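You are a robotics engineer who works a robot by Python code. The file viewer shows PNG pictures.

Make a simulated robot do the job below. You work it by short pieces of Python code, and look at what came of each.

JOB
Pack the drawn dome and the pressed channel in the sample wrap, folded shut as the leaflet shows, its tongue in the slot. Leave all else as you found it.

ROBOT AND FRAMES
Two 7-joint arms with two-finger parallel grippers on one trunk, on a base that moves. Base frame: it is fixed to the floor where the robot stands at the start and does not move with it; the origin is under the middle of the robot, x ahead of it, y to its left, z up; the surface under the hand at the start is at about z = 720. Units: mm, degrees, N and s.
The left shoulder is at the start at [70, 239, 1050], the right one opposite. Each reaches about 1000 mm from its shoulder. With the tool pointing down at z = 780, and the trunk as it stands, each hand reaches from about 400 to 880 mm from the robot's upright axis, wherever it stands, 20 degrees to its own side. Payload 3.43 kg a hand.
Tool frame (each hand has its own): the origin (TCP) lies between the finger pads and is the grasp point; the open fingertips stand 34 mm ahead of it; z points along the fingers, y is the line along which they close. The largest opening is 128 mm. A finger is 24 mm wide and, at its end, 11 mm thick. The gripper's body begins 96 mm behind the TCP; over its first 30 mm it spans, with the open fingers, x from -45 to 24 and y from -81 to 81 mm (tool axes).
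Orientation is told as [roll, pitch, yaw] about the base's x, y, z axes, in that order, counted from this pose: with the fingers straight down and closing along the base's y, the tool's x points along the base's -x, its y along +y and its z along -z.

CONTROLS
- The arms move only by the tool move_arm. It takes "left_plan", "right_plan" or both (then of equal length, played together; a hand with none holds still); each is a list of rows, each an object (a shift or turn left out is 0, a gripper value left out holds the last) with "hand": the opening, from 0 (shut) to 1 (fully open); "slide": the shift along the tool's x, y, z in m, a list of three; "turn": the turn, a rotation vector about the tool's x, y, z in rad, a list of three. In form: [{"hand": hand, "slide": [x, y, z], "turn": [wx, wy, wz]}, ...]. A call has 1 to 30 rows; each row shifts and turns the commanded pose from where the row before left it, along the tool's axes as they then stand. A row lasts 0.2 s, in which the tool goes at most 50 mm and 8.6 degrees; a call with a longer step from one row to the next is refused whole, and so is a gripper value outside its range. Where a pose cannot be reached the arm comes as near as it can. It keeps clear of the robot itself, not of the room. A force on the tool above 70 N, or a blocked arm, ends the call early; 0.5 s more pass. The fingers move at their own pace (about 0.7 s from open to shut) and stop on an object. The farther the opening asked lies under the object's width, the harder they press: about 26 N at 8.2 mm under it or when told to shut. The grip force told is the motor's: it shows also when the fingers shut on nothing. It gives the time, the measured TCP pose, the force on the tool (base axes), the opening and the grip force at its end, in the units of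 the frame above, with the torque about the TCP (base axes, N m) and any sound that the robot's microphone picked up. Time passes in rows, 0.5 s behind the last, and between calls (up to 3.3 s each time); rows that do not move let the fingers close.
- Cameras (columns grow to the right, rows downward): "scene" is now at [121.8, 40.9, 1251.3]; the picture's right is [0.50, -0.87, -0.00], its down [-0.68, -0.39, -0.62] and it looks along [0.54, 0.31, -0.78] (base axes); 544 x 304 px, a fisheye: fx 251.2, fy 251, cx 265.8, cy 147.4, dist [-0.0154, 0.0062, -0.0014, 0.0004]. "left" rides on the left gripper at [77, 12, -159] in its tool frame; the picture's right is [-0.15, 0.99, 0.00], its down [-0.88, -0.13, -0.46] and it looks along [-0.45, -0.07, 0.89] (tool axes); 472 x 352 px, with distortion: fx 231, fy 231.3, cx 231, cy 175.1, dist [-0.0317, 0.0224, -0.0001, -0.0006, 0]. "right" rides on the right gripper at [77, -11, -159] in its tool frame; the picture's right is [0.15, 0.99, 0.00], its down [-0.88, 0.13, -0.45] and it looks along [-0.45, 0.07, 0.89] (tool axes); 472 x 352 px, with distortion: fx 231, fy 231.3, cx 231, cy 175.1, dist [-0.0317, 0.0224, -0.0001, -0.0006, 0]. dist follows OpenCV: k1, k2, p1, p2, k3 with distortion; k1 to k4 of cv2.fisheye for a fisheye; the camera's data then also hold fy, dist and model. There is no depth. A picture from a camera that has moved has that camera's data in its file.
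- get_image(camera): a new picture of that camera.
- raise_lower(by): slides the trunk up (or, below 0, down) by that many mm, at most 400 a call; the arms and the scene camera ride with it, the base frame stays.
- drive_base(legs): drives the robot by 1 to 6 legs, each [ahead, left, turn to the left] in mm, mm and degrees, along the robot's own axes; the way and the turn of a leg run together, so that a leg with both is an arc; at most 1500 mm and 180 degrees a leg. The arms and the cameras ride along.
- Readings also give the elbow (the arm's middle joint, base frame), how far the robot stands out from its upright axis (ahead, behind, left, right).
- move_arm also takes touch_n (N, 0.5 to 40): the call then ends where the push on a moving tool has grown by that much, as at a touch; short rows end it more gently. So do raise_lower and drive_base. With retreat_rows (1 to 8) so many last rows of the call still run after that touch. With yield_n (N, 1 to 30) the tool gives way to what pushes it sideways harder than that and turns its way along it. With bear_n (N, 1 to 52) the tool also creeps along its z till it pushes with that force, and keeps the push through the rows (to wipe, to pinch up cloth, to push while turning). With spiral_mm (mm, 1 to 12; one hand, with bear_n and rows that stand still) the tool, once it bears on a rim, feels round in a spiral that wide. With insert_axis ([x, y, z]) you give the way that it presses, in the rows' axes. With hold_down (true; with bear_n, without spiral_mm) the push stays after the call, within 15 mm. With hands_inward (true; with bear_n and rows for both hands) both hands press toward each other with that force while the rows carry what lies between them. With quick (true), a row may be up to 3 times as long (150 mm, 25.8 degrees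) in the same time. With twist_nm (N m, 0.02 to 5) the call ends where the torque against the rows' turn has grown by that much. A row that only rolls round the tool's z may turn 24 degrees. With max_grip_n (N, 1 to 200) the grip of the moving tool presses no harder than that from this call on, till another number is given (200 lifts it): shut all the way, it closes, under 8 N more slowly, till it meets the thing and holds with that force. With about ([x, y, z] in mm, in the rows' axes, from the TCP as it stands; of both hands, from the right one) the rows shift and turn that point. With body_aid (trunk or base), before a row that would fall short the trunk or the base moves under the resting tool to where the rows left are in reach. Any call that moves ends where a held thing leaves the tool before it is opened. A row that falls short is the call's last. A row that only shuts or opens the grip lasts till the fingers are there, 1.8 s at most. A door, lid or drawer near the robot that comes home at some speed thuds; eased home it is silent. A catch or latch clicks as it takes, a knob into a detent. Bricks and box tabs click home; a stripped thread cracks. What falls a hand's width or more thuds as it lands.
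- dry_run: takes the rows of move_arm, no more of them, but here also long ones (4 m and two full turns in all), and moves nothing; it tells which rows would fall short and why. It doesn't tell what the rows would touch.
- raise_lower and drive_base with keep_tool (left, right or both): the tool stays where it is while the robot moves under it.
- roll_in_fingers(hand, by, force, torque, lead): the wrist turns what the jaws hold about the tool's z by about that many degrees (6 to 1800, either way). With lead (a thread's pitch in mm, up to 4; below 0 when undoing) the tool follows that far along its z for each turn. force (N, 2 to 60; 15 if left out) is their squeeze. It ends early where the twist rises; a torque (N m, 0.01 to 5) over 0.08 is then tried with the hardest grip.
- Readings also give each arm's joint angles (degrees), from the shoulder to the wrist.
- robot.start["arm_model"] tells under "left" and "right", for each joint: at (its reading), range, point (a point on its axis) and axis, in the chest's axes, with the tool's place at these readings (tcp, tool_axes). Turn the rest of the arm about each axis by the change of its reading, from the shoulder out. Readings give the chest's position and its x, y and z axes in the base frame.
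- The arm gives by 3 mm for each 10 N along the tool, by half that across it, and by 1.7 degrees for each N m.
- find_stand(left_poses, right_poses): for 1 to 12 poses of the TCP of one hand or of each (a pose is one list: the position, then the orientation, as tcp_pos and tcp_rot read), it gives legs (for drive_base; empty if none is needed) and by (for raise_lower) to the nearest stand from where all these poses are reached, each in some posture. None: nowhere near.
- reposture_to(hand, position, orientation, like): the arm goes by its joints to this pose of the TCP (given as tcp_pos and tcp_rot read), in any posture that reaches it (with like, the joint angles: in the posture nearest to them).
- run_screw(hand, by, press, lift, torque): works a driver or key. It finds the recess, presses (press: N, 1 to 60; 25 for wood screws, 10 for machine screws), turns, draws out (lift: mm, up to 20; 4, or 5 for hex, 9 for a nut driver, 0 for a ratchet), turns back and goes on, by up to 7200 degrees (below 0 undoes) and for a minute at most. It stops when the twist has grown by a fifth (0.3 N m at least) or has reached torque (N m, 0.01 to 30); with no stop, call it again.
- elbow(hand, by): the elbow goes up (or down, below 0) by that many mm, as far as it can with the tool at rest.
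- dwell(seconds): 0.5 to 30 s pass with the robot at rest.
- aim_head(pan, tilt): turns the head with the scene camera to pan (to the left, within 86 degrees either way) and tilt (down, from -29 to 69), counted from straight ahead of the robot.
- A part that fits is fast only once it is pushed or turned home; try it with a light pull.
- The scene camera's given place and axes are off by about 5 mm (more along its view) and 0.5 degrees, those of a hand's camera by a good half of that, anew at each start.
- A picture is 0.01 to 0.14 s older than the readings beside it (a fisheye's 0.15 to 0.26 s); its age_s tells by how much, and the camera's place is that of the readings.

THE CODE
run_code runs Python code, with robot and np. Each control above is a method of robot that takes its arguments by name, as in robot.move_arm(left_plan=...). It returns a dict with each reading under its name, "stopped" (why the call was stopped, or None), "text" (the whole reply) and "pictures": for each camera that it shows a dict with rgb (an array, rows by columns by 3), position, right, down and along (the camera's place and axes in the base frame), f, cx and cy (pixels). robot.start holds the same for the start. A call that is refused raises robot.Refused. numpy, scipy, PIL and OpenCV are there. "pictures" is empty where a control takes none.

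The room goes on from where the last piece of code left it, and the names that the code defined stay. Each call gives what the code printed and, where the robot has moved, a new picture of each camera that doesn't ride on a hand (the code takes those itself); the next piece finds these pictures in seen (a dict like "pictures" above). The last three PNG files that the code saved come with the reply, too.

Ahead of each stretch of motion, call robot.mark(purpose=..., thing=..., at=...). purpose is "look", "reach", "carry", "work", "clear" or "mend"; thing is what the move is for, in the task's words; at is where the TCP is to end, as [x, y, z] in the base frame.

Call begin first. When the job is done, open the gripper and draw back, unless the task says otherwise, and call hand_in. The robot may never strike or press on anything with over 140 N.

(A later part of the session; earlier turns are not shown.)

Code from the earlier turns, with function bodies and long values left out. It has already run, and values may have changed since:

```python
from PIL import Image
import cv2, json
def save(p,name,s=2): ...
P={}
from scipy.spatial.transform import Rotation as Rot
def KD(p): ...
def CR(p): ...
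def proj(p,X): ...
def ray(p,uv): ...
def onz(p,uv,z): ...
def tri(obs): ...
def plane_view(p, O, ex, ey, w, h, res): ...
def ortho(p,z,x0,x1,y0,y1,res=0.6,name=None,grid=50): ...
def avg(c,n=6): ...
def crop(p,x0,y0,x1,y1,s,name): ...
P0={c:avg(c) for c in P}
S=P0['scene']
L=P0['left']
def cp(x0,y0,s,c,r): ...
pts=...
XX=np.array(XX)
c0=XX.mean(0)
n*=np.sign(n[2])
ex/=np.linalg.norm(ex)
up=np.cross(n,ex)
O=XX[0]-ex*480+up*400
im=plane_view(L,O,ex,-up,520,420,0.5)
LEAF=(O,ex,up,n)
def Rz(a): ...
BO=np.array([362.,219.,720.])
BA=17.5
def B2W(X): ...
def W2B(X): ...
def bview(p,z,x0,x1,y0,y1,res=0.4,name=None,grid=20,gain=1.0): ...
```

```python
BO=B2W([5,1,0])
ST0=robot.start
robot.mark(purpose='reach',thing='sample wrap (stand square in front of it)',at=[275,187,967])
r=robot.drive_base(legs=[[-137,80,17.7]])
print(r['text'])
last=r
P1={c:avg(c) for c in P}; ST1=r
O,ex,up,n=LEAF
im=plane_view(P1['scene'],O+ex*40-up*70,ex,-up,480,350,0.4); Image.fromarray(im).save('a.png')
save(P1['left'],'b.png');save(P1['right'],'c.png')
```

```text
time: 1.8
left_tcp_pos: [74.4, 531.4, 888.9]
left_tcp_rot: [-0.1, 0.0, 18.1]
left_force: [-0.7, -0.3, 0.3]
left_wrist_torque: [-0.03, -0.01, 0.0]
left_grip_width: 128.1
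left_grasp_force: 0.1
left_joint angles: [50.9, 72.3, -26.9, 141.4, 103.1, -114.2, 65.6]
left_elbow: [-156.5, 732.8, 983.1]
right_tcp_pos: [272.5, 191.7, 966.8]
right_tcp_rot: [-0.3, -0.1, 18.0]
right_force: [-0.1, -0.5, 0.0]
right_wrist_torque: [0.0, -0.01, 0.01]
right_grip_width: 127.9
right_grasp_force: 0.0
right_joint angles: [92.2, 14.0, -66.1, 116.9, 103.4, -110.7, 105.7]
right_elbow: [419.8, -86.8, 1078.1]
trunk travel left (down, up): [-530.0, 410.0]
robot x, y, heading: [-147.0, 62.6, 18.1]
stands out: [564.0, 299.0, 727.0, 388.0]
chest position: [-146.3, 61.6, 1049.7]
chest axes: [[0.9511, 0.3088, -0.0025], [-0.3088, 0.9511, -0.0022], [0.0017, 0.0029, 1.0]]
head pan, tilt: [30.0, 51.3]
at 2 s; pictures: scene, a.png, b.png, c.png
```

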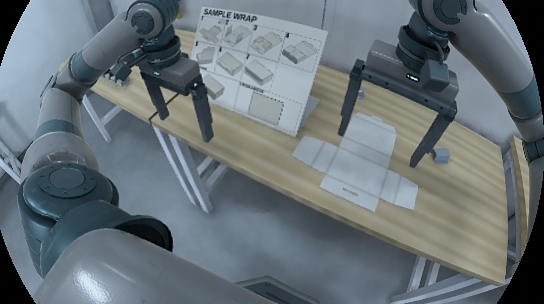

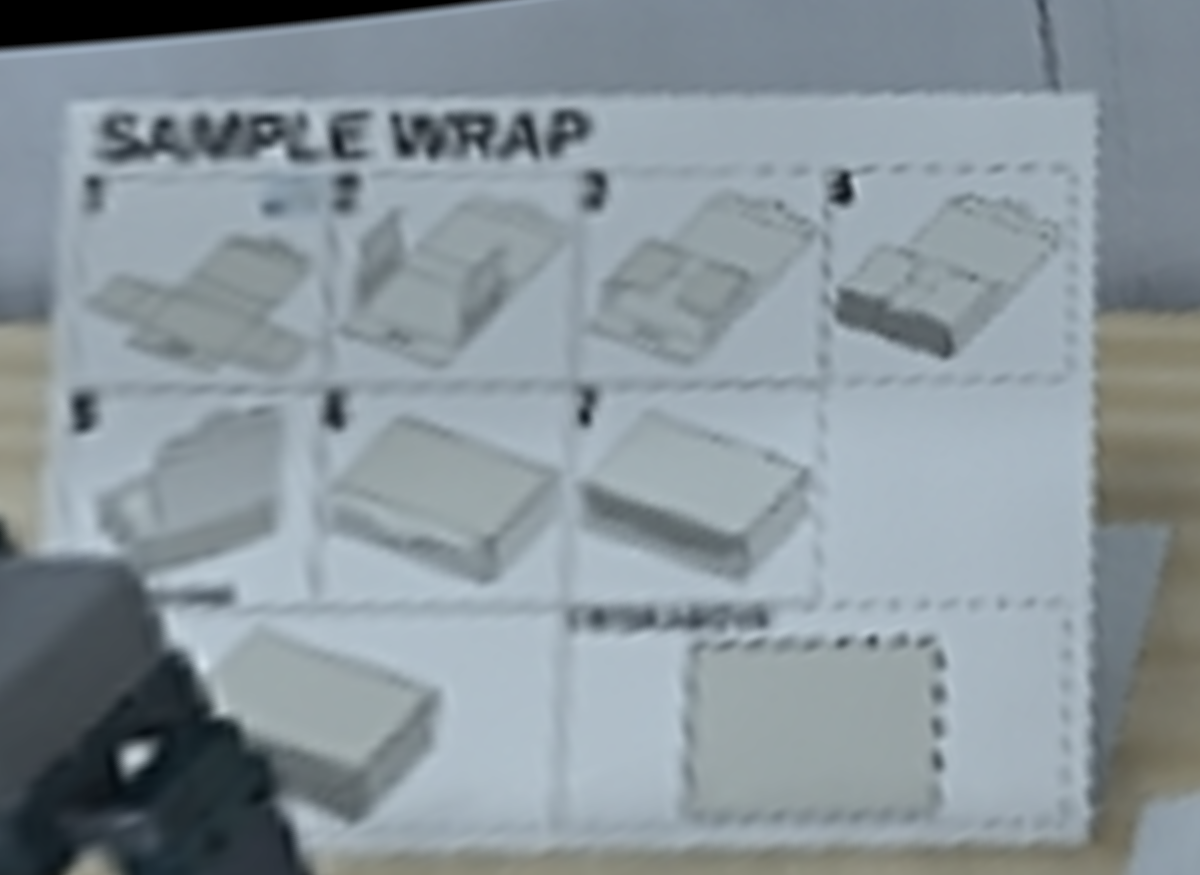

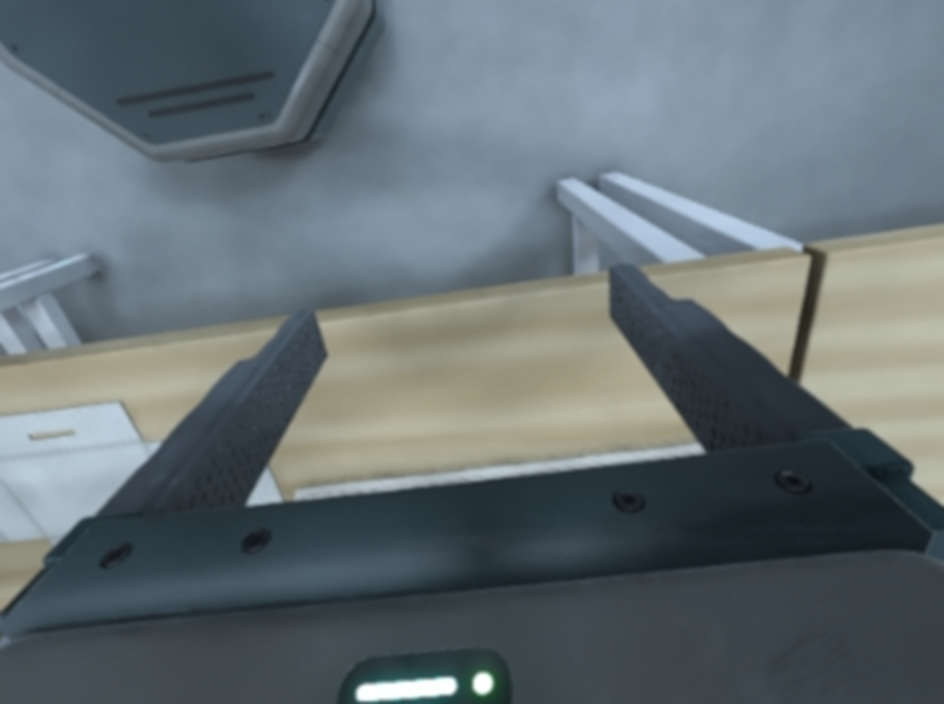

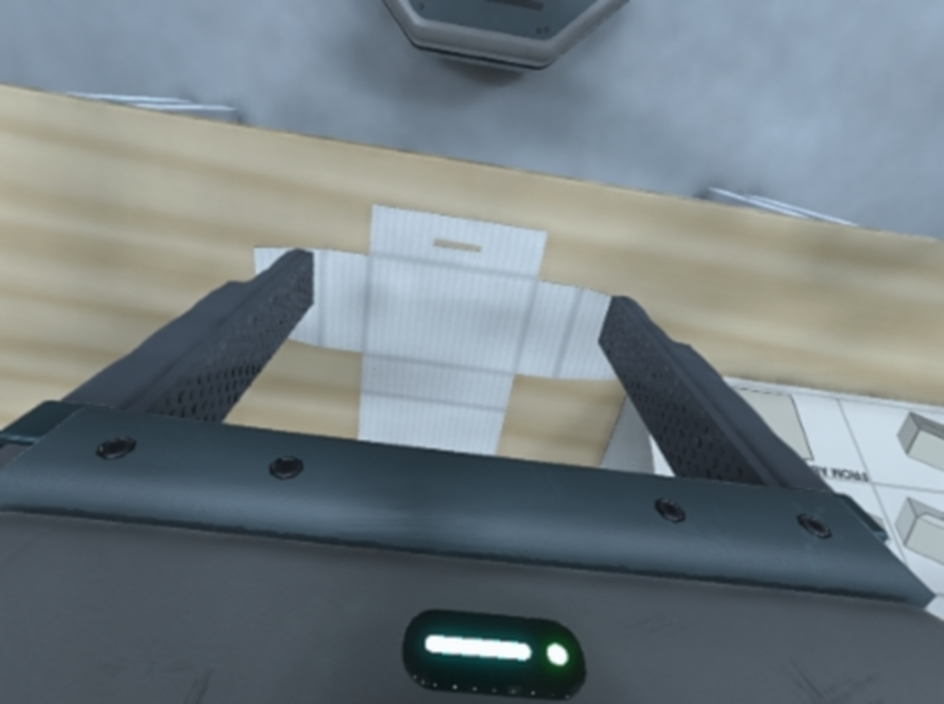

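```python
R0=np.diag([-1.,1,-1])
def Rx(a): return Rot.from_euler('x',a,degrees=True).as_matrix()
def Ry(a): return Rot.from_euler('y',a,degrees=True).as_matrix()
def rpy2R(r): return Rot.from_euler('xyz',r,degrees=True).as_matrix()@R0
def R2rpy(R): return Rot.from_matrix(R@R0).as_euler('xyz',degrees=True)
def poseW(h,r=None):
    r=r or last; return np.array(r[h+'_tcp_pos'],float),rpy2R(r[h+'_tcp_rot'])
def poseB(h,r=None):
    p,R=poseW(h,r); return W2B(p),Rz(-BA)@R
def camtool(h,p,r):
    t,R=poseW(h,r); return R.T@(p['position']-t), CR(p)@R
for h in ['left','right']:
    for p,r in [(P0[h],ST0),(P1[h],ST1)]:
        a,b=camtool(h,p,r); print(h,a.round(1),b.round(3).tolist())
CT={h:camtool(h,P1[h],ST1) for h in ['left','right']}
crop(P0['right'],215,165,285,230,12,'a.png')
crop(P0['scene'],325,120,375,160,16,'b.png')
crop(P1['scene'],345,80,465,175,9,'c.png')
print(poseB('left'),poseB('right'))
```

```text
left [  78.7   11.4 -158.6] [[-0.149, 0.989, 0.002], [-0.881, -0.132, -0.454], [-0.449, -0.07, 0.891]]
left [  76.1   12.1 -159. ] [[-0.15, 0.989, -0.0], [-0.881, -0.133, -0.454], [-0.449, -0.068, 0.891]]
right [  77.5  -10.8 -158.7] [[0.147, 0.989, 0.001], [-0.88, 0.131, -0.456], [-0.451, 0.066, 0.89]]
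right [  75.8  -12.8 -159.7] [[0.146, 0.989, -0.004], [-0.882, 0.128, -0.454], [-0.448, 0.069, 0.891]]
(array([-185.34850327,  383.42416335,  168.9       ]), array([[-9.99945169e-01, -1.04717682e-02,  1.82767019e-05],
       [-1.04717841e-02,  9.99943646e-01, -1.74523267e-03],
       [ 5.42101086e-20, -1.74532837e-03, -9.99998477e-01]])) (array([-9.85669354e+01, -1.23303700e-01,  2.46800000e+02]), array([[-0.9999604 , -0.00871728,  0.00179093],
       [-0.00872652,  0.9999483 , -0.00522053],
       [-0.00174533, -0.00523596, -0.99998477]]))
at 2 s; pictures: a.png, b.png, c.png
```

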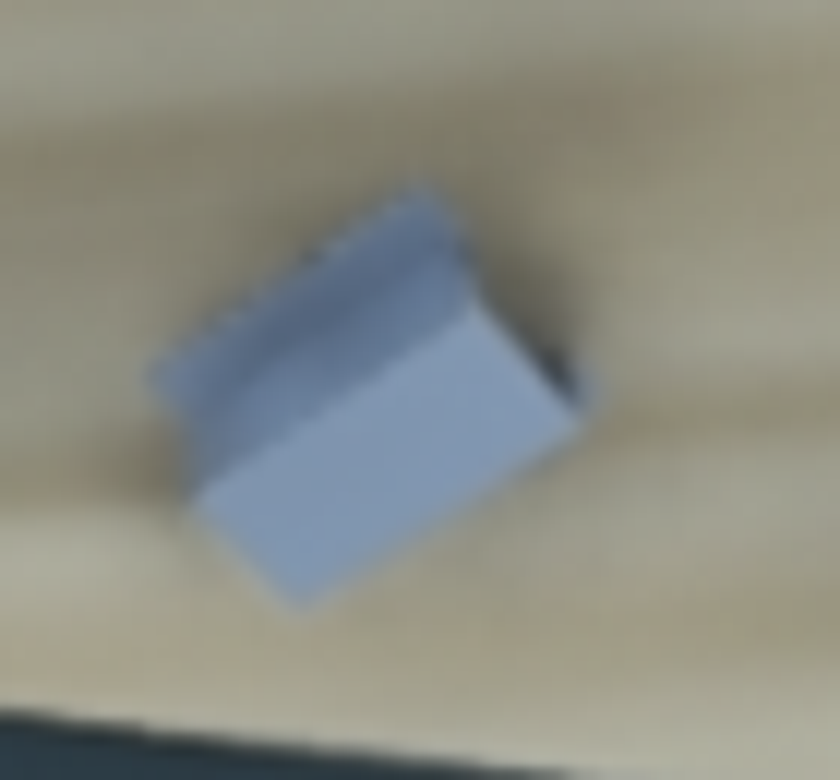

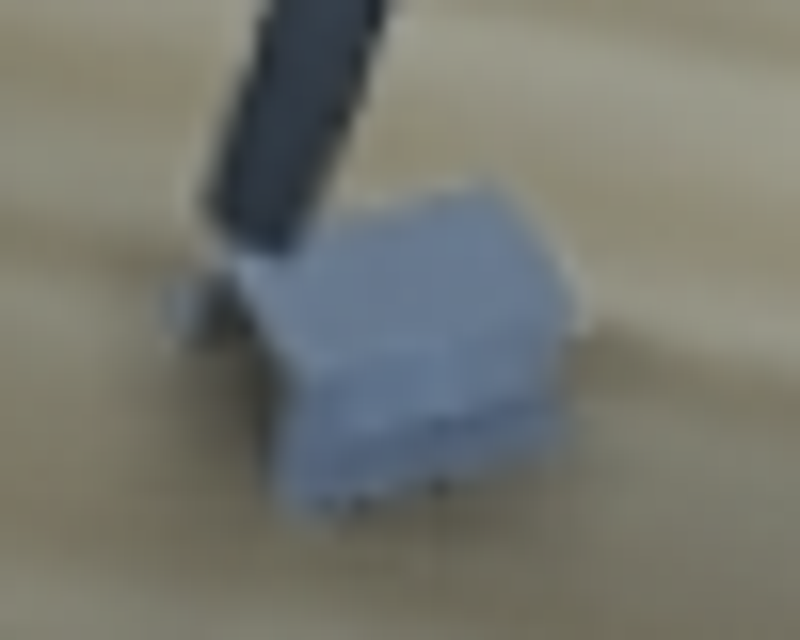

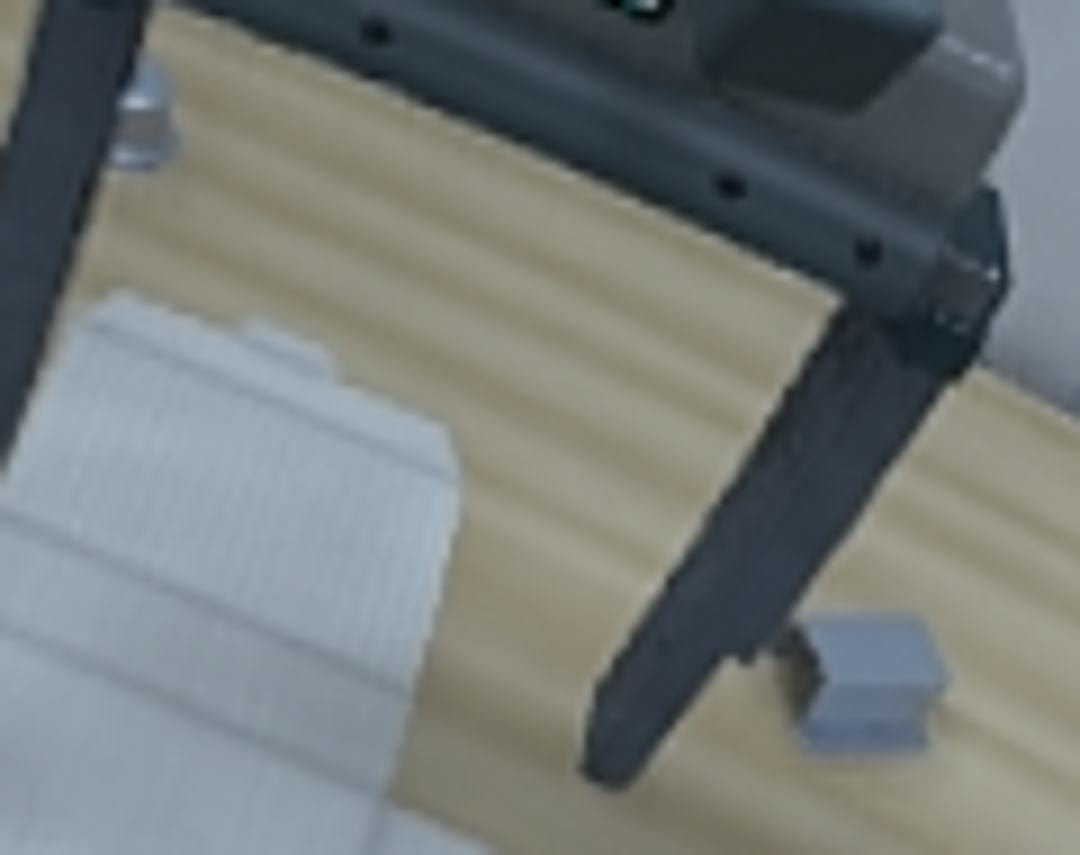

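```python
np.set_printoptions(suppress=True,precision=1,linewidth=160)
top=[cp(215,165,12,*q) for q in [(475,300),(585,420),(303,615),(190,500)]]
fl=[cp(215,165,12,*q) for q in [(420,180),(145,375),(605,385)]]
print(W2B(onz(P0['right'],fl,721)))
for z in [742,746,750]: print(z,W2B(onz(P0['right'],top,z)).tolist().__repr__()[:0],W2B(onz(P0['right'],top,z)).ravel(),W2B(onz(P0['right'],top,z)).mean(0))
# dome
print('dome base',W2B(onz(P0['scene'],[cp(220,70,8,*q) for q in [(160,215),(284,215),(220,258)]],721)))
for z in [745,750,755]: print(z,W2B(onz(P0['scene'],[cp(220,70,8,*q) for q in [(178,170),(262,170),(220,141),(220,168)]],z)).ravel())
from scipy.spatial.transform import Slerp
def TB(yaw=0,tx=0,ty=0):
    # tool orientation in the wrap's frame: yaw, then tip toward +X by tx, then tip toward +Y by ty
    return Rx(ty)@Ry(-tx)@Rz(yaw)@R0
def TY(yaw,tilt,roll=0):
    # yaw, with the fingers tipped 'tilt' degrees along that heading
    return Rz(yaw)@Ry(-tilt)@Rx(roll)@R0
def rows_from(p,R,poses):
    rows=[]
    for q in poses:
        p2,R2=np.array(q[0],float),q[1]
        row={'slide':(R.T@(p2-p)/1000).tolist(),'turn':Rot.from_matrix(R.T@R2).as_rotvec().tolist()}
        if len(q)>2 and q[2] is not None: row['hand']=float(np.clip(q[2]/128.,0,1))
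        rows.append(row); p,R=p2,R2
    return rows
def ang(R,R2): return np.degrees(np.linalg.norm(Rot.from_matrix(R.T@R2).as_rotvec()))
def seg(a,b,n=None,mm=40,deg=7.5,g=None):
    p,R=np.array(a[0],float),a[1];p2,R2=np.array(b[0],float),b[1]
    if n is None: n=max(1,int(np.ceil(max(np.linalg.norm(p2-p)/mm,ang(R,R2)/deg))))
    rv=Rot.from_matrix(R.T@R2).as_rotvec()
    return [(p+(p2-p)*t,R@Rot.from_rotvec(rv*t).as_matrix(),g) for t in np.arange(1,n+1)/n]
def bez(a,ctrl,b,n=None,mm=40,deg=7.5,g=None,rend=1.0):
    from math import comb
    C=np.array([a[0]]+list(ctrl)+[b[0]],float);k=len(C)-1
    t=np.linspace(0,1,400);Q=sum(comb(k,i)*((1-t)**(k-i)*t**i)[:,None]*C[i] for i in range(k+1))
    s=np.r_[0,np.cumsum(np.linalg.norm(np.diff(Q,axis=0),axis=1))]
    if n is None: n=max(1,int(np.ceil(max(s[-1]/mm,ang(a[1],b[1])/deg/rend))))
    rv=Rot.from_matrix(a[1].T@b[1]).as_rotvec()
    return [(np.array([np.interp(f*s[-1],s,Q[:,j]) for j in range(3)]),a[1]@Rot.from_rotvec(rv*min(1,f/rend)).as_matrix(),g) for f in np.arange(1,n+1)/n]
def plans(Lp=None,Rp=None,frm=None):
    kw={}
    n=max(len(Lp or []),len(Rp or []))
    for h,pl in (('left',Lp),('right',Rp)):
        if pl:
            pl=list(pl)+[pl[-1]]*(n-len(pl))
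            s=(frm or {}).get(h) or poseB(h)
            kw[h+'_plan']=rows_from(np.array(s[0],float),s[1],pl)
    return kw
def dry(Lp=None,Rp=None):
    r=robot.dry_run(**plans(Lp,Rp)); print(r['text']); return r
LOG=[]
def status(r=None,hs=('left','right')):
    r=r or last
    print('t',r['time'],'stopped:',r['stopped'],[ (k,r[k]) for k in r if k not in ST0 and k!='pictures'])
    for h in hs:
        p,R=poseB(h,r)
        print(' ',h,'tcp',p,'tip',p+34*R[:,2],'rpy',R2rpy(R),'F',Rz(-BA)@np.array(r[h+'_force']),'T',(Rz(-BA)@np.array(r[h+'_wrist_torque'])).round(2).tolist(),'g',r[h+'_grip_width'],r[h+'_grasp_force'],'\n     elbow',W2B(r[h+'_elbow']),'j',r[h+'_joint angles'])
def go(Lp=None,Rp=None,frm=None,quiet=False,**kw):
    global last
    r=robot.move_arm(**plans(Lp,Rp,frm),**kw); last=r; LOG.append(r)
    if not quiet: status(r,[h for h,pl in (('left',Lp),('right',Rp)) if pl])
    return r
def mark(purpose,thing,pB): robot.mark(purpose=purpose,thing=thing,at=[float(v) for v in B2W(pB).round()])
def fakecam(h,pB,RB):
    p=dict(P1[h]);R=Rz(BA)@RB;a,b=CT[h];p['position']=B2W(pB)+R@a;M=b@R.T;p['right'],p['down'],p['along']=M;return p
# leaflet look
O2=O+ex*40-up*70
corn=np.array([O2+ex*c*.4-up*r*.4 for r in (175,385,605,830) for c in (80,330,575,825,1075)])
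print(W2B(np.array([O2+ex*1100*.4-up*92*.4,O2+ex*1088*.4-up*845*.4,O2+ex*70*.4-up*100*.4])))
lk=(np.array([-45,385,200.]),TY(8,50))
fc=fakecam('left',*lk);im=P1['left']['rgb'].copy()
for q in proj(fc,corn): cv2.circle(im,(int(q[0]),int(q[1])),2,(255,0,0),-1)
Image.fromarray(im).resize((944,704)).save('a.png')
dry(Lp=[lk])
dry(Rp=[(np.array([295,85,38.]),TY(25,30))])
dry(Rp=[(np.array([295,85,38.]),TY(25,20))])
dry(Rp=[(np.array([180,-240,40.]),TY(-58,0))])
dry(Rp=[(np.array([180,-240,40.]),TY(122,0))])
```

```text
[[ 146.5 -223.7    1. ]
 [ 176.7 -274.9    1. ]
 [ 191.2 -197.1    1. ]]
742  [ 158.2 -217.7   22.   183.8 -202.4   22.   215.6 -253.7   22.   189.2 -269.    22. ] [ 186.7 -235.7   22. ]
746  [ 155.8 -217.8   26.   181.1 -202.6   26.   212.6 -253.4   26.   186.4 -268.6   26. ] [ 184.  -235.6   26. ]
750  [ 153.4 -217.9   30.   178.4 -202.9   30.   209.6 -253.1   30.   183.7 -268.1   30. ] [ 181.3 -235.5   30. ]
dome base [[313.9 123.1   1. ]
 [324.1  73.    1. ]
 [292.7  91.5   1. ]]
745 [315.5 114.2  25.  322.2  80.9  25.  337.4 102.7  25.  320.1  97.8  25. ]
750 [309.6 112.1  30.  316.2  79.1  30.  331.2 100.7  30.  314.1  95.9  30. ]
755 [303.6 110.   35.  310.2  77.4  35.  325.   98.7  35.  308.1  94.   35. ]
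[[146.6 196.9 275.2]
 [ 15.7 202.6   4. ]
 [148.1 608.9 272.4]]
left hand would fall short: row 1 (row 1: joint 4 at its end (1 is at the shoulder); short by 100.0 mm and 36.0 degrees; the last pose is in reach with the trunk moved by -150.0 mm; with body_aid the robot looks for a place from which the rows are in reach)
every row is in reach
every row is in reach
every row is in reach
every row is in reach
at 2 s; pictures: scene, a.png
```

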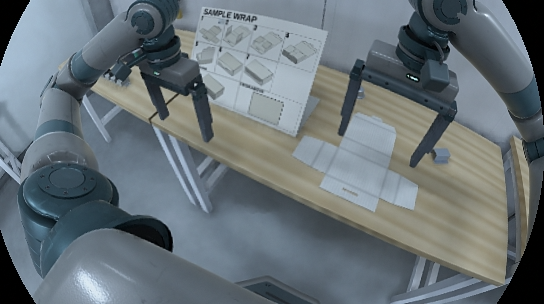

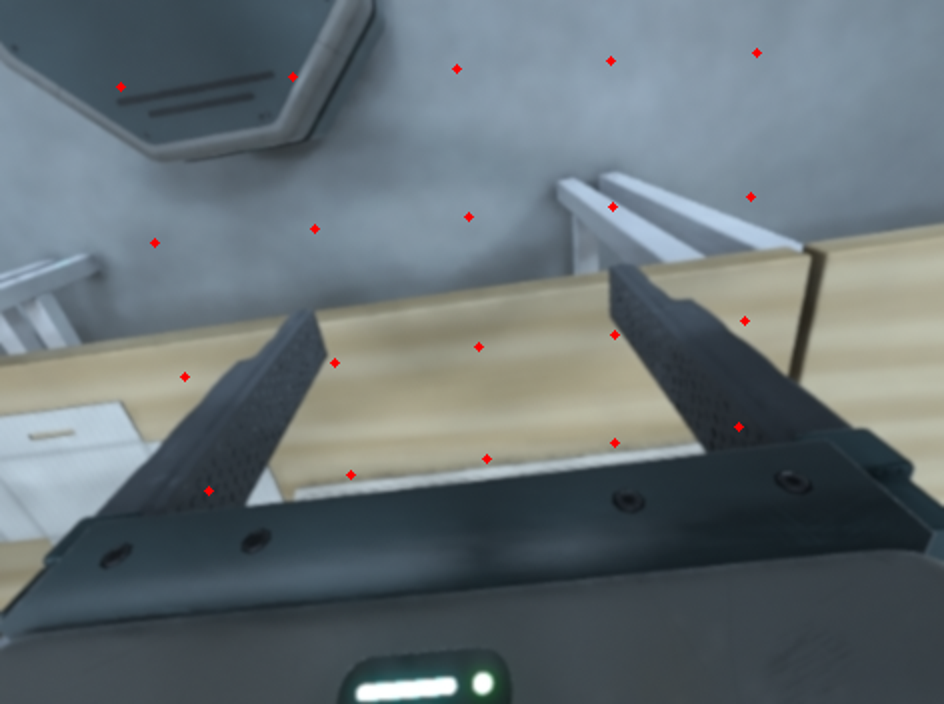

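```python
AM=robot.start['arm_model']
def fk(h,q,r=None):
    r=r or last; m=AM[h]; R=np.eye(3); t=np.zeros(3); pts=[];axs=[]
    for i in range(7):
        a=np.array(m['axis'][i],float);a/=np.linalg.norm(a);p=np.array(m['point'][i],float)
        pts.append(R@p+t);axs.append(R@a)
        Ri=Rot.from_rotvec(a*np.radians(q[i]-m['at'][i])).as_matrix()
        t=t+R@(p-Ri@p);R=R@Ri
    C=np.array(r['chest axes'],float).T;c=np.array(r['chest position'],float)
    M=Rz(-BA)@C
    f=lambda x: W2B(np.array(x)@C.T+c)
    return f(R@np.array(m['tcp'])+t),M@R@np.array(m['tool_axes']).T,f(pts),np.array(axs)@M.T
def iktrack(h,poses,q0=None,show=True):
    q=np.array(q0 if q0 is not None else last[h+'_joint angles'],float);rg=np.array(AM[h]['range']);out=[]
    for ps in poses:
        p0,Rr0,_,_=fk(h,q)
        for pt,Rt,_ in seg((p0,Rot.from_matrix(Rr0).as_matrix()),ps,mm=20,deg=5):
            for it in range(6):
                p,R,pts,axs=fk(h,q)
                e=np.r_[(pt-p)/300,Rot.from_matrix(Rt@R.T).as_rotvec()]
                J=np.vstack([np.cross(axs,p-pts).T/300,axs.T])
                d=np.minimum(q-rg[:,0],rg[:,1]-q);W=np.ones(7)
                dq=J.T@np.linalg.solve(J@J.T+1e-4*np.eye(6),e)
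                tow=np.sign(dq)==np.sign(q-rg.mean(1))
                W=np.where(tow,np.clip(d/12,1e-3,1),1)
                dq=W*(J.T@np.linalg.solve((J*W)@J.T+1e-4*np.eye(6),e))
                q=np.clip(q+np.degrees(dq),rg[:,0],rg[:,1])
        p,R,pts,axs=fk(h,q);out.append(q.copy())
        if show: print(h,'err',round(float(np.linalg.norm(p-ps[0])),1),round(ang(R,ps[1]),1),'q',q.round(),'elbow',pts[3].round(),'wrist',pts[5].round())
    return out
for h in ['left','right']: print(fk(h,last[h+'_joint angles'])[0],poseB(h)[0])
lk=(np.array([5,435,228.]),TY(12,48))
iktrack('left',[lk]);dry(Lp=[lk])
fc=fakecam('left',*lk);im=P1['left']['rgb'].copy()
for q in proj(fc,corn): cv2.circle(im,(int(q[0]),int(q[1])),2,(255,0,0),-1)
q=proj(fc,O2+ex*290*.4-up*200*.4)[0];cv2.circle(im,(int(q[0]),int(q[1])),4,(0,0,255),-1)
Image.fromarray(im).resize((944,704)).save('a.png')
Rd=TY(25,25)
pd=(np.array([315,92,12.])-34*Rd[:,2],Rd)
iktrack('right',[pd,(np.array([0,30,45.]),TY(60,0)),(np.array([183,-236,42.]),TY(121.5,0)),(np.array([0,-30,45.]),TY(90,0))])
iktrack('right',[pd,(np.array([0,30,45.]),TY(0,25)),(np.array([183,-236,42.]),TY(-58.5,0)),(np.array([0,-30,45.]),TY(0,0))])
```

```text
[-188.7  382.1  171.2] [-185.3  383.4  168.9]
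[-102.2   -1.5  249.5] [-98.6  -0.1 246.8]
left err 0.0 0.0 q [ 44.  71. -23. 137.  52. -93.  59.] elbow [-351.  643.  243.] wrist [-167.  398.  386.]
every row is in reach
right err 0.0 0.0 q [ 80.  -4. -78.  41.  65. -67.  22.] elbow [ -50. -171.  263.] wrist [211.  44. 257.]
right err 0.0 0.0 q [ 79.  13. -84. 101.  80. -96.  27.] elbow [ -51. -303.  253.] wrist [ -0.  30. 281.]
right err 0.0 0.0 q [ 83.  32. -85.  74.  84. -90. -80.] elbow [ -90. -436.  284.] wrist [ 183. -236.  278.]
right err 0.0 0.0 q [ 80.  21. -85. 106.  81. -94.  -5.] elbow [ -63. -362.  261.] wrist [ -0. -30. 281.]
right err 0.0 0.0 q [ 80.  -4. -78.  41.  65. -67.  22.] elbow [ -50. -171.  263.] wrist [211.  44. 257.]
right err 0.0 0.0 q [  73.   13.  -84.  117.   51. -104.   97.] elbow [ -61. -303.  211.] wrist [-100.   30.  259.]
right err 0.0 0.0 q [  73.   30.  -66.   74.   71. -100.   98.] elbow [ -94. -424.  229.] wrist [ 183. -236.  278.]
right err 0.0 0.0 q [  71.   20.  -73.  106.   75. -105.   83.] elbow [ -74. -351.  204.] wrist [ -0. -30. 281.]
at 2 s; pictures: scene, a.png
```

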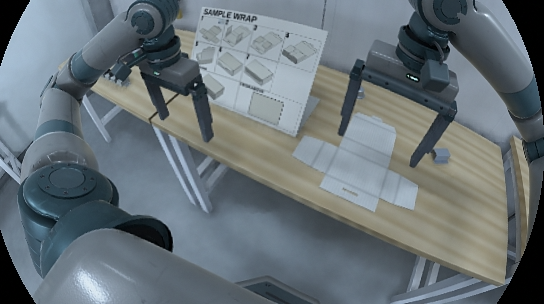

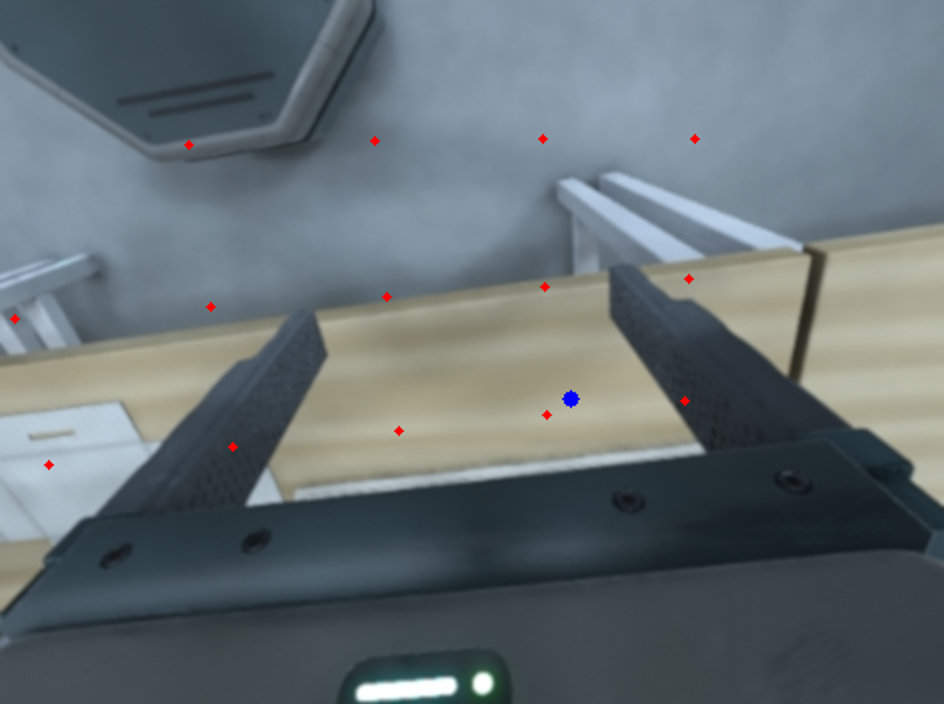

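```python
lk=(np.array([0,425,220.]),TY(10,45))
mark('look','leaflet',lk[0])
a=poseB('left')
pl=seg(a,lk,deg=7)
w0=a[0]-236*a[1][:,2];w1=lk[0]-236*lk[1][:,2]
pl=[(w0+(w1-w0)*(i+1)/len(pl)+236*q[1][:,2],q[1]) for i,q in enumerate(pl)]
go(Lp=pl)
PL=avg('left',10)
im=plane_view(PL,O2,ex,-up,480,350,0.35); Image.fromarray(im).save('a.png')
im=plane_view(PL,O2+ex*20-up*55,ex,-up,220,110,0.16); Image.fromarray(im).save('b.png')
```

```text
t 3.8 stopped: None [("left joints allow a turn about the tool's z of", [240.0, -130.0])]
  left tcp [  2.2 423.1 220.5] tip [ 25.7 427.2 196.3] rpy [  0.1 -44.7   9.8] F [ 0.4 -0.2  0.4] T [-0.02, 0.01, -0.02] g 128.1 0.0 
     elbow [-348.8  645.7  267.2] j [51.2, 73.9, -32.5, 137.6, 56.6, -91.2, 61.1]
at 4 s; pictures: scene, a.png, b.png
```

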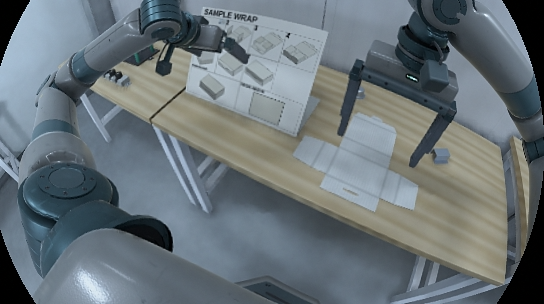

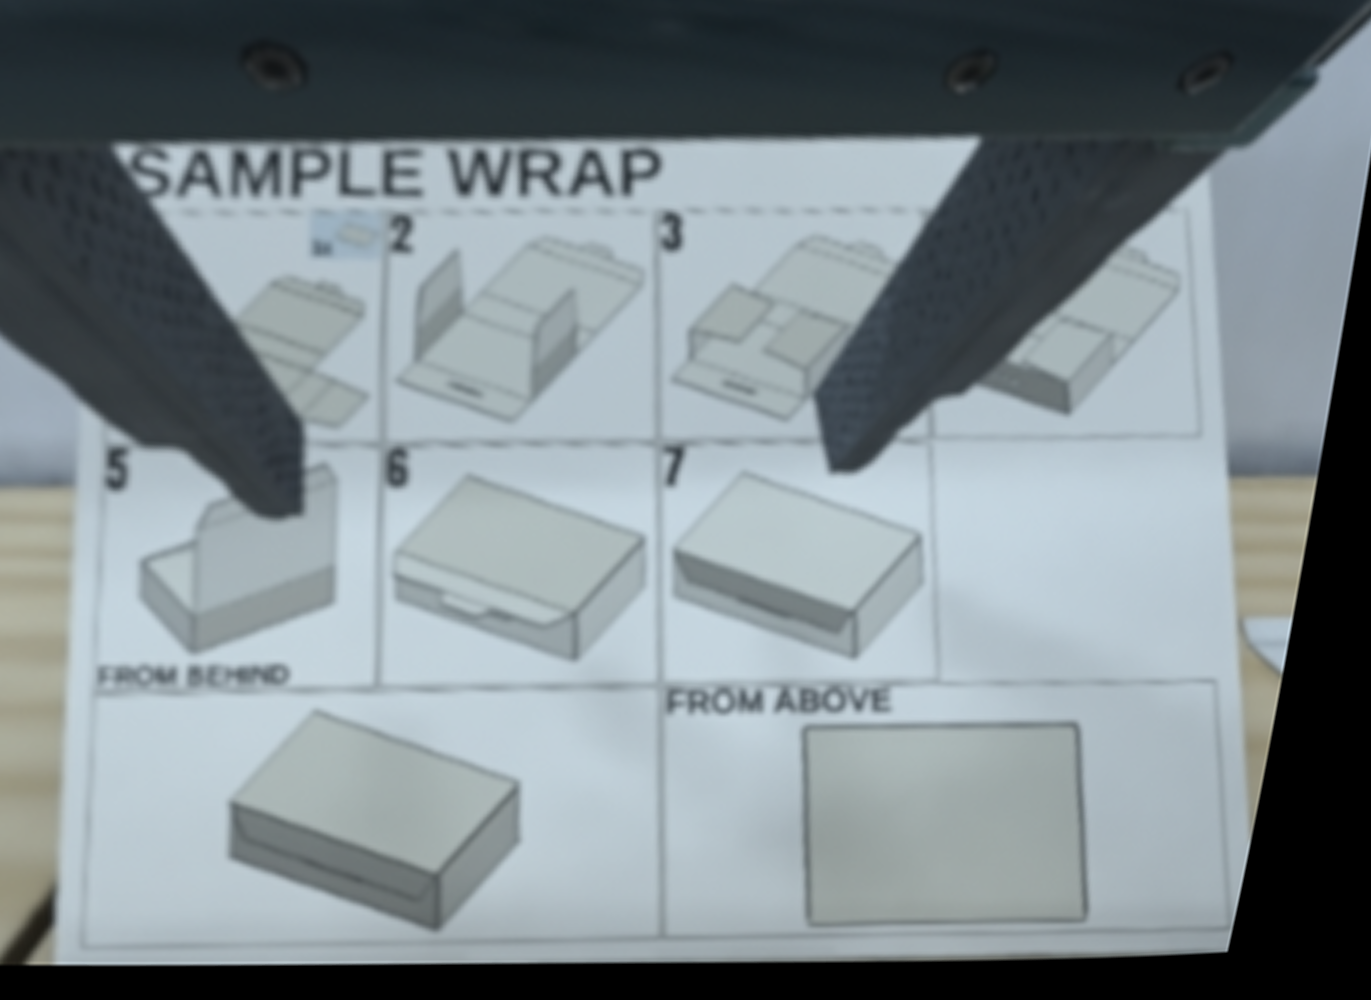

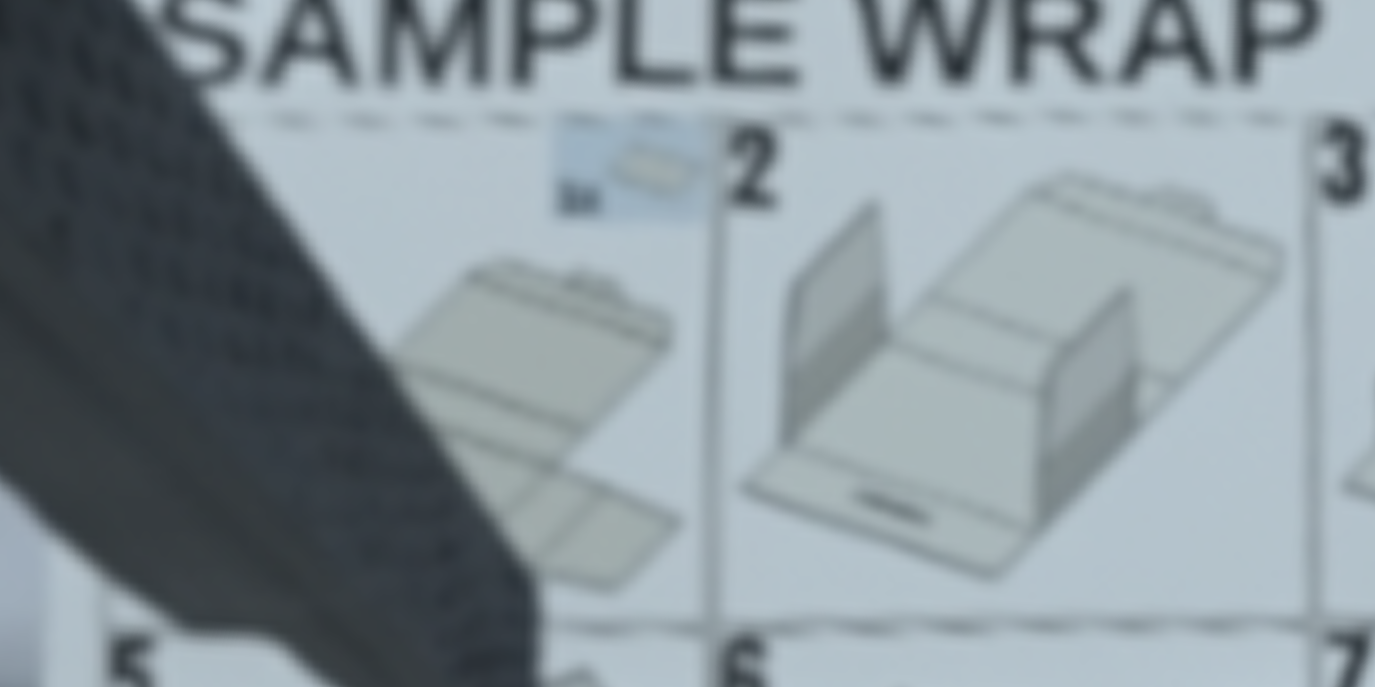

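```python
def boxes(h,w):
    s=12 if h=='left' else -11
    return [((-12,12),(w/2,w/2+12),(0,34)),((-12,12),(-w/2-12,-w/2),(0,34)),((-12,12),(w/2,w/2+17),(-96,0)),((-12,12),(-w/2-17,-w/2),(-96,0)),((-45,24),(-81,81),(-160,-96)),((-48,48),(-48,48),(-285,-160)),((45,110),(s-26,s+26),(-195,-142))]
def hpts(h,ps,w):
    out=[]
    for b in boxes(h,w):
        g=np.stack(np.meshgrid(*[np.linspace(lo,hi,max(2,int((hi-lo)/10)+1)) for lo,hi in b]),-1).reshape(-1,3);out.append(g)
    return np.vstack(out)@ps[1].T+ps[0]
def hdist(X,h,ps,w):
    Y=(X-ps[0])@ps[1];d=1e9
    for b in boxes(h,w):
        b=np.array(b);d=min(d,np.linalg.norm(np.maximum(0,np.maximum(b[:,0]-Y,Y-b[:,1])),axis=1).min())
    return d
LP=np.array([[17+0.475*z,y,z] for z in np.arange(0,290,10) for y in np.arange(197,620,10)])
def clear(Lp,Rp,wl=0,wr=0):
    n=max(len(Lp),len(Rp));o=[]
    for i in range(n):
        a=Lp[min(i,len(Lp)-1)];b=Rp[min(i,len(Rp)-1)]
        A=hpts('left',a,wl);Bq=hpts('right',b,wr)
        o.append([hdist(A,'right',b,wr),hdist(LP,'left',a,wl),hdist(LP,'right',b,wr),A[:,2].min(),Bq[:,2].min()])
    print('min clearance hand-hand, L-leaflet, R-leaflet, L z, R z:',np.min(o,0))
def tip(p,R,off=(0,0,34)): return (np.array(p,float)-R@np.array(off,float),R)
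Rd=TY(25,22)
pre=(tip([316,92,9],Rd)[0]-75*Rd[:,2],Rd)
Lready=(np.array([-75,175,110.]),TY(-50,20))
Rp=seg(poseB('right'),pre,n=11,g=75); Lp=bez(poseB('left'),[[-50,290,170]],Lready,n=11,g=0)
clear(Lp,Rp,128,128);dry(Lp,Rp);iktrack('left',[Lready])
```

```text
min clearance hand-hand, L-leaflet, R-leaflet, L z, R z: [148.4  52.5  65.9  73.9  74. ]
every row is in reach
left err 0.0 0.0 q [ 58.  46. -50. 138.  76. -99.  30.] elbow [-194.  533.  183.] wrist [-127.  237.  332.]
at 4 s; pictures: scene
```

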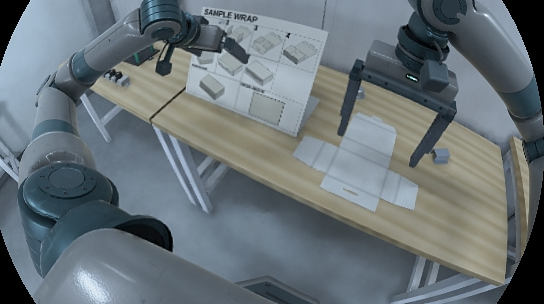

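```python
mark('reach','drawn dome',tip([316,92,9],Rd)[0])
go(Lp,Rp)
SH=[(P0,ST0),(P1,ST1)]
def snap(n=5):
    global PC
    PC={c:avg(c,n) for c in ['scene','left','right']}; SH.append((PC,last)); return PC
def show(c,name=None,s=2):
    im=Image.fromarray(PC[c]['rgb'])
    if c!='scene': im=im.rotate(180)
    im.resize((im.width*s,im.height*s),Image.LANCZOS).save(name or c+'.png')
snap();save(PC['left'],'left.png');save(PC['right'],'right.png')
bview(PC['right'],2,170,370,-100,180,0.3,'a.png')
for h in ['left','right']: print(camtool(h,PC[h],last)[0])
```

```text
t 7.4 stopped: None [("left joints allow a turn about the tool's z of", [200.0, -140.0]), ("right joints allow a turn about the tool's z of", [150.0, -200.0])]
  left tcp [-76.  173.8 110.7] tip [-68.3 165.   78.8] rpy [  0.4 -20.2 -50. ] F [-0.7 -1.1  0.1] T [-0.01, 0.0, 0.03] g 0.0 18.7 
     elbow [-191.9  532.9  186.1] j [58.7, 45.9, -49.6, 139.7, 76.0, -100.1, 31.4]
  right tcp [276.3  77.5 112.7] tip [287.8  83.   81.2] rpy [  0.2 -21.9  24.8] F [ 0.1 -0.  -0.1] T [-0.01, -0.04, 0.01] g 74.6 0.0 
     elbow [ -39.8 -205.4  309.3] j [87.1, 0.5, -82.3, 52.9, 72.7, -74.6, 28.5]
[  79.8   11.4 -159. ]
[  77.3  -12.5 -157.2]
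at 7 s; pictures: scene, left.png, right.png, a.png
```

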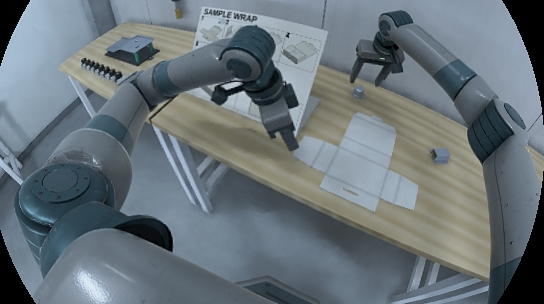

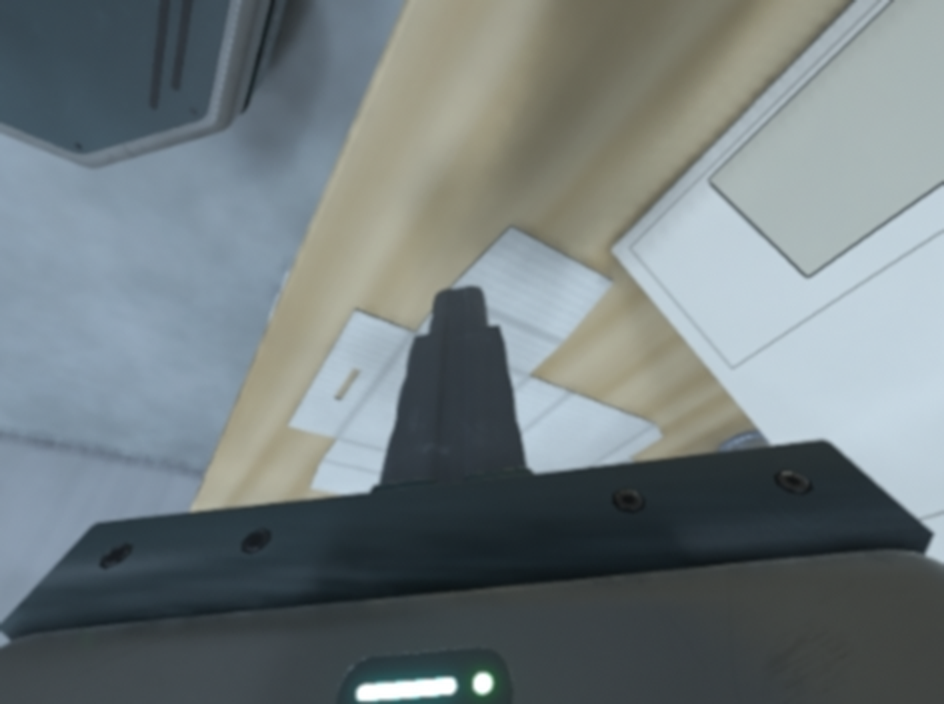

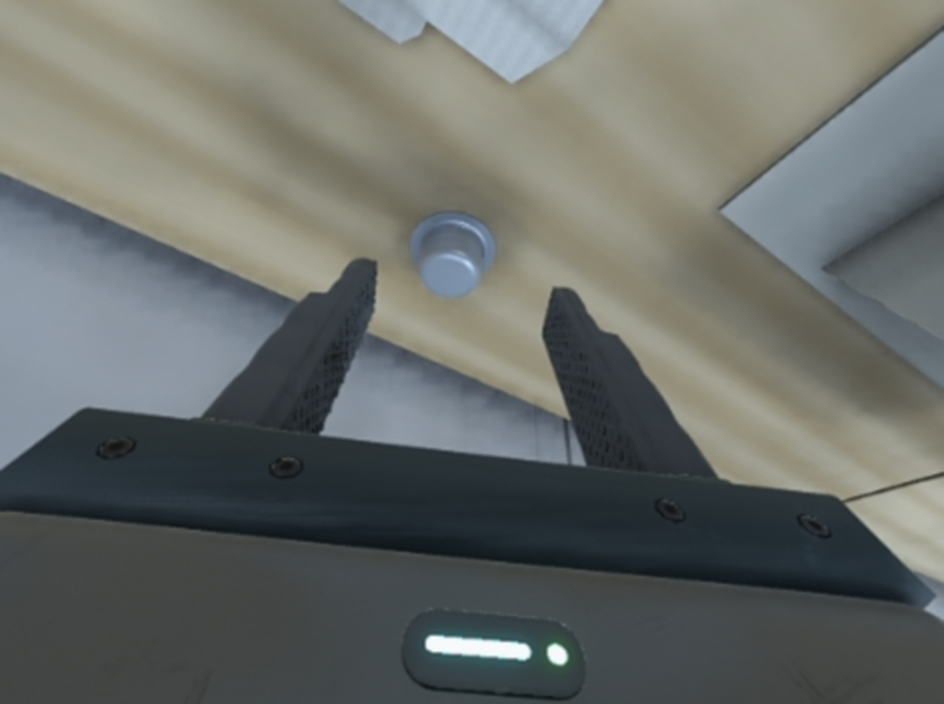

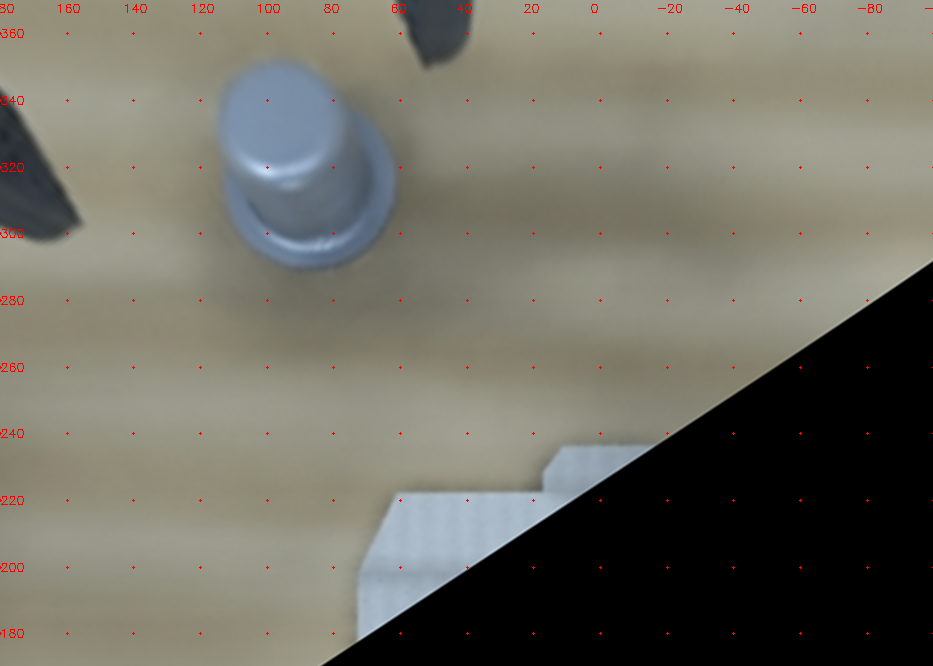

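```python
def toolcam(h,p):
    q=dict(p);q['position']=np.array([77,12 if h=='left' else -11,-159.])
    M=np.mean([camtool(h,s[0][h],s[1])[1] for s in SH],0);q['right'],q['down'],q['along']=M;return q
ims=[]
for h in ['left','right']:
    row=[]
    for y in (64,-64):
        im=plane_view(toolcam(h,P0[h]),[-30,y,50],[1,0,0],[0,0,-1],60,100,0.2).copy()
        im=np.clip(im*1.6,0,255).astype(np.uint8)
        for x in (-12,0,12):
            for z in (34,20,0,-20): cv2.drawMarker(im,(int((x+30)/.2),int((50-z)/.2)),(255,0,0),0,6,1)
        row.append(im)
    im=plane_view(toolcam(h,PC[h]),[10,-60,50],[0,1,0],[0,0,-1],120,100,0.2).copy();im=np.clip(im*1.6,0,255).astype(np.uint8)
    w=last[h+'_grip_width']/2
    for x in (-w-11,-w,0,w,w+11):
        for z in (34,20,0,-20): cv2.drawMarker(im,(int((x+60)/.2),int((50-z)/.2)),(255,0,0),0,6,1)
    row.append(im);ims.append(np.hstack(row))
Image.fromarray(np.vstack(ims)).save('a.png')
print(W2B(PC['right']['position']))
bview(PC['right'],30,270,370,40,140,0.2,'b.png')
```

```text
[163.5  11.  229.7]
at 7 s; pictures: a.png, b.png
```

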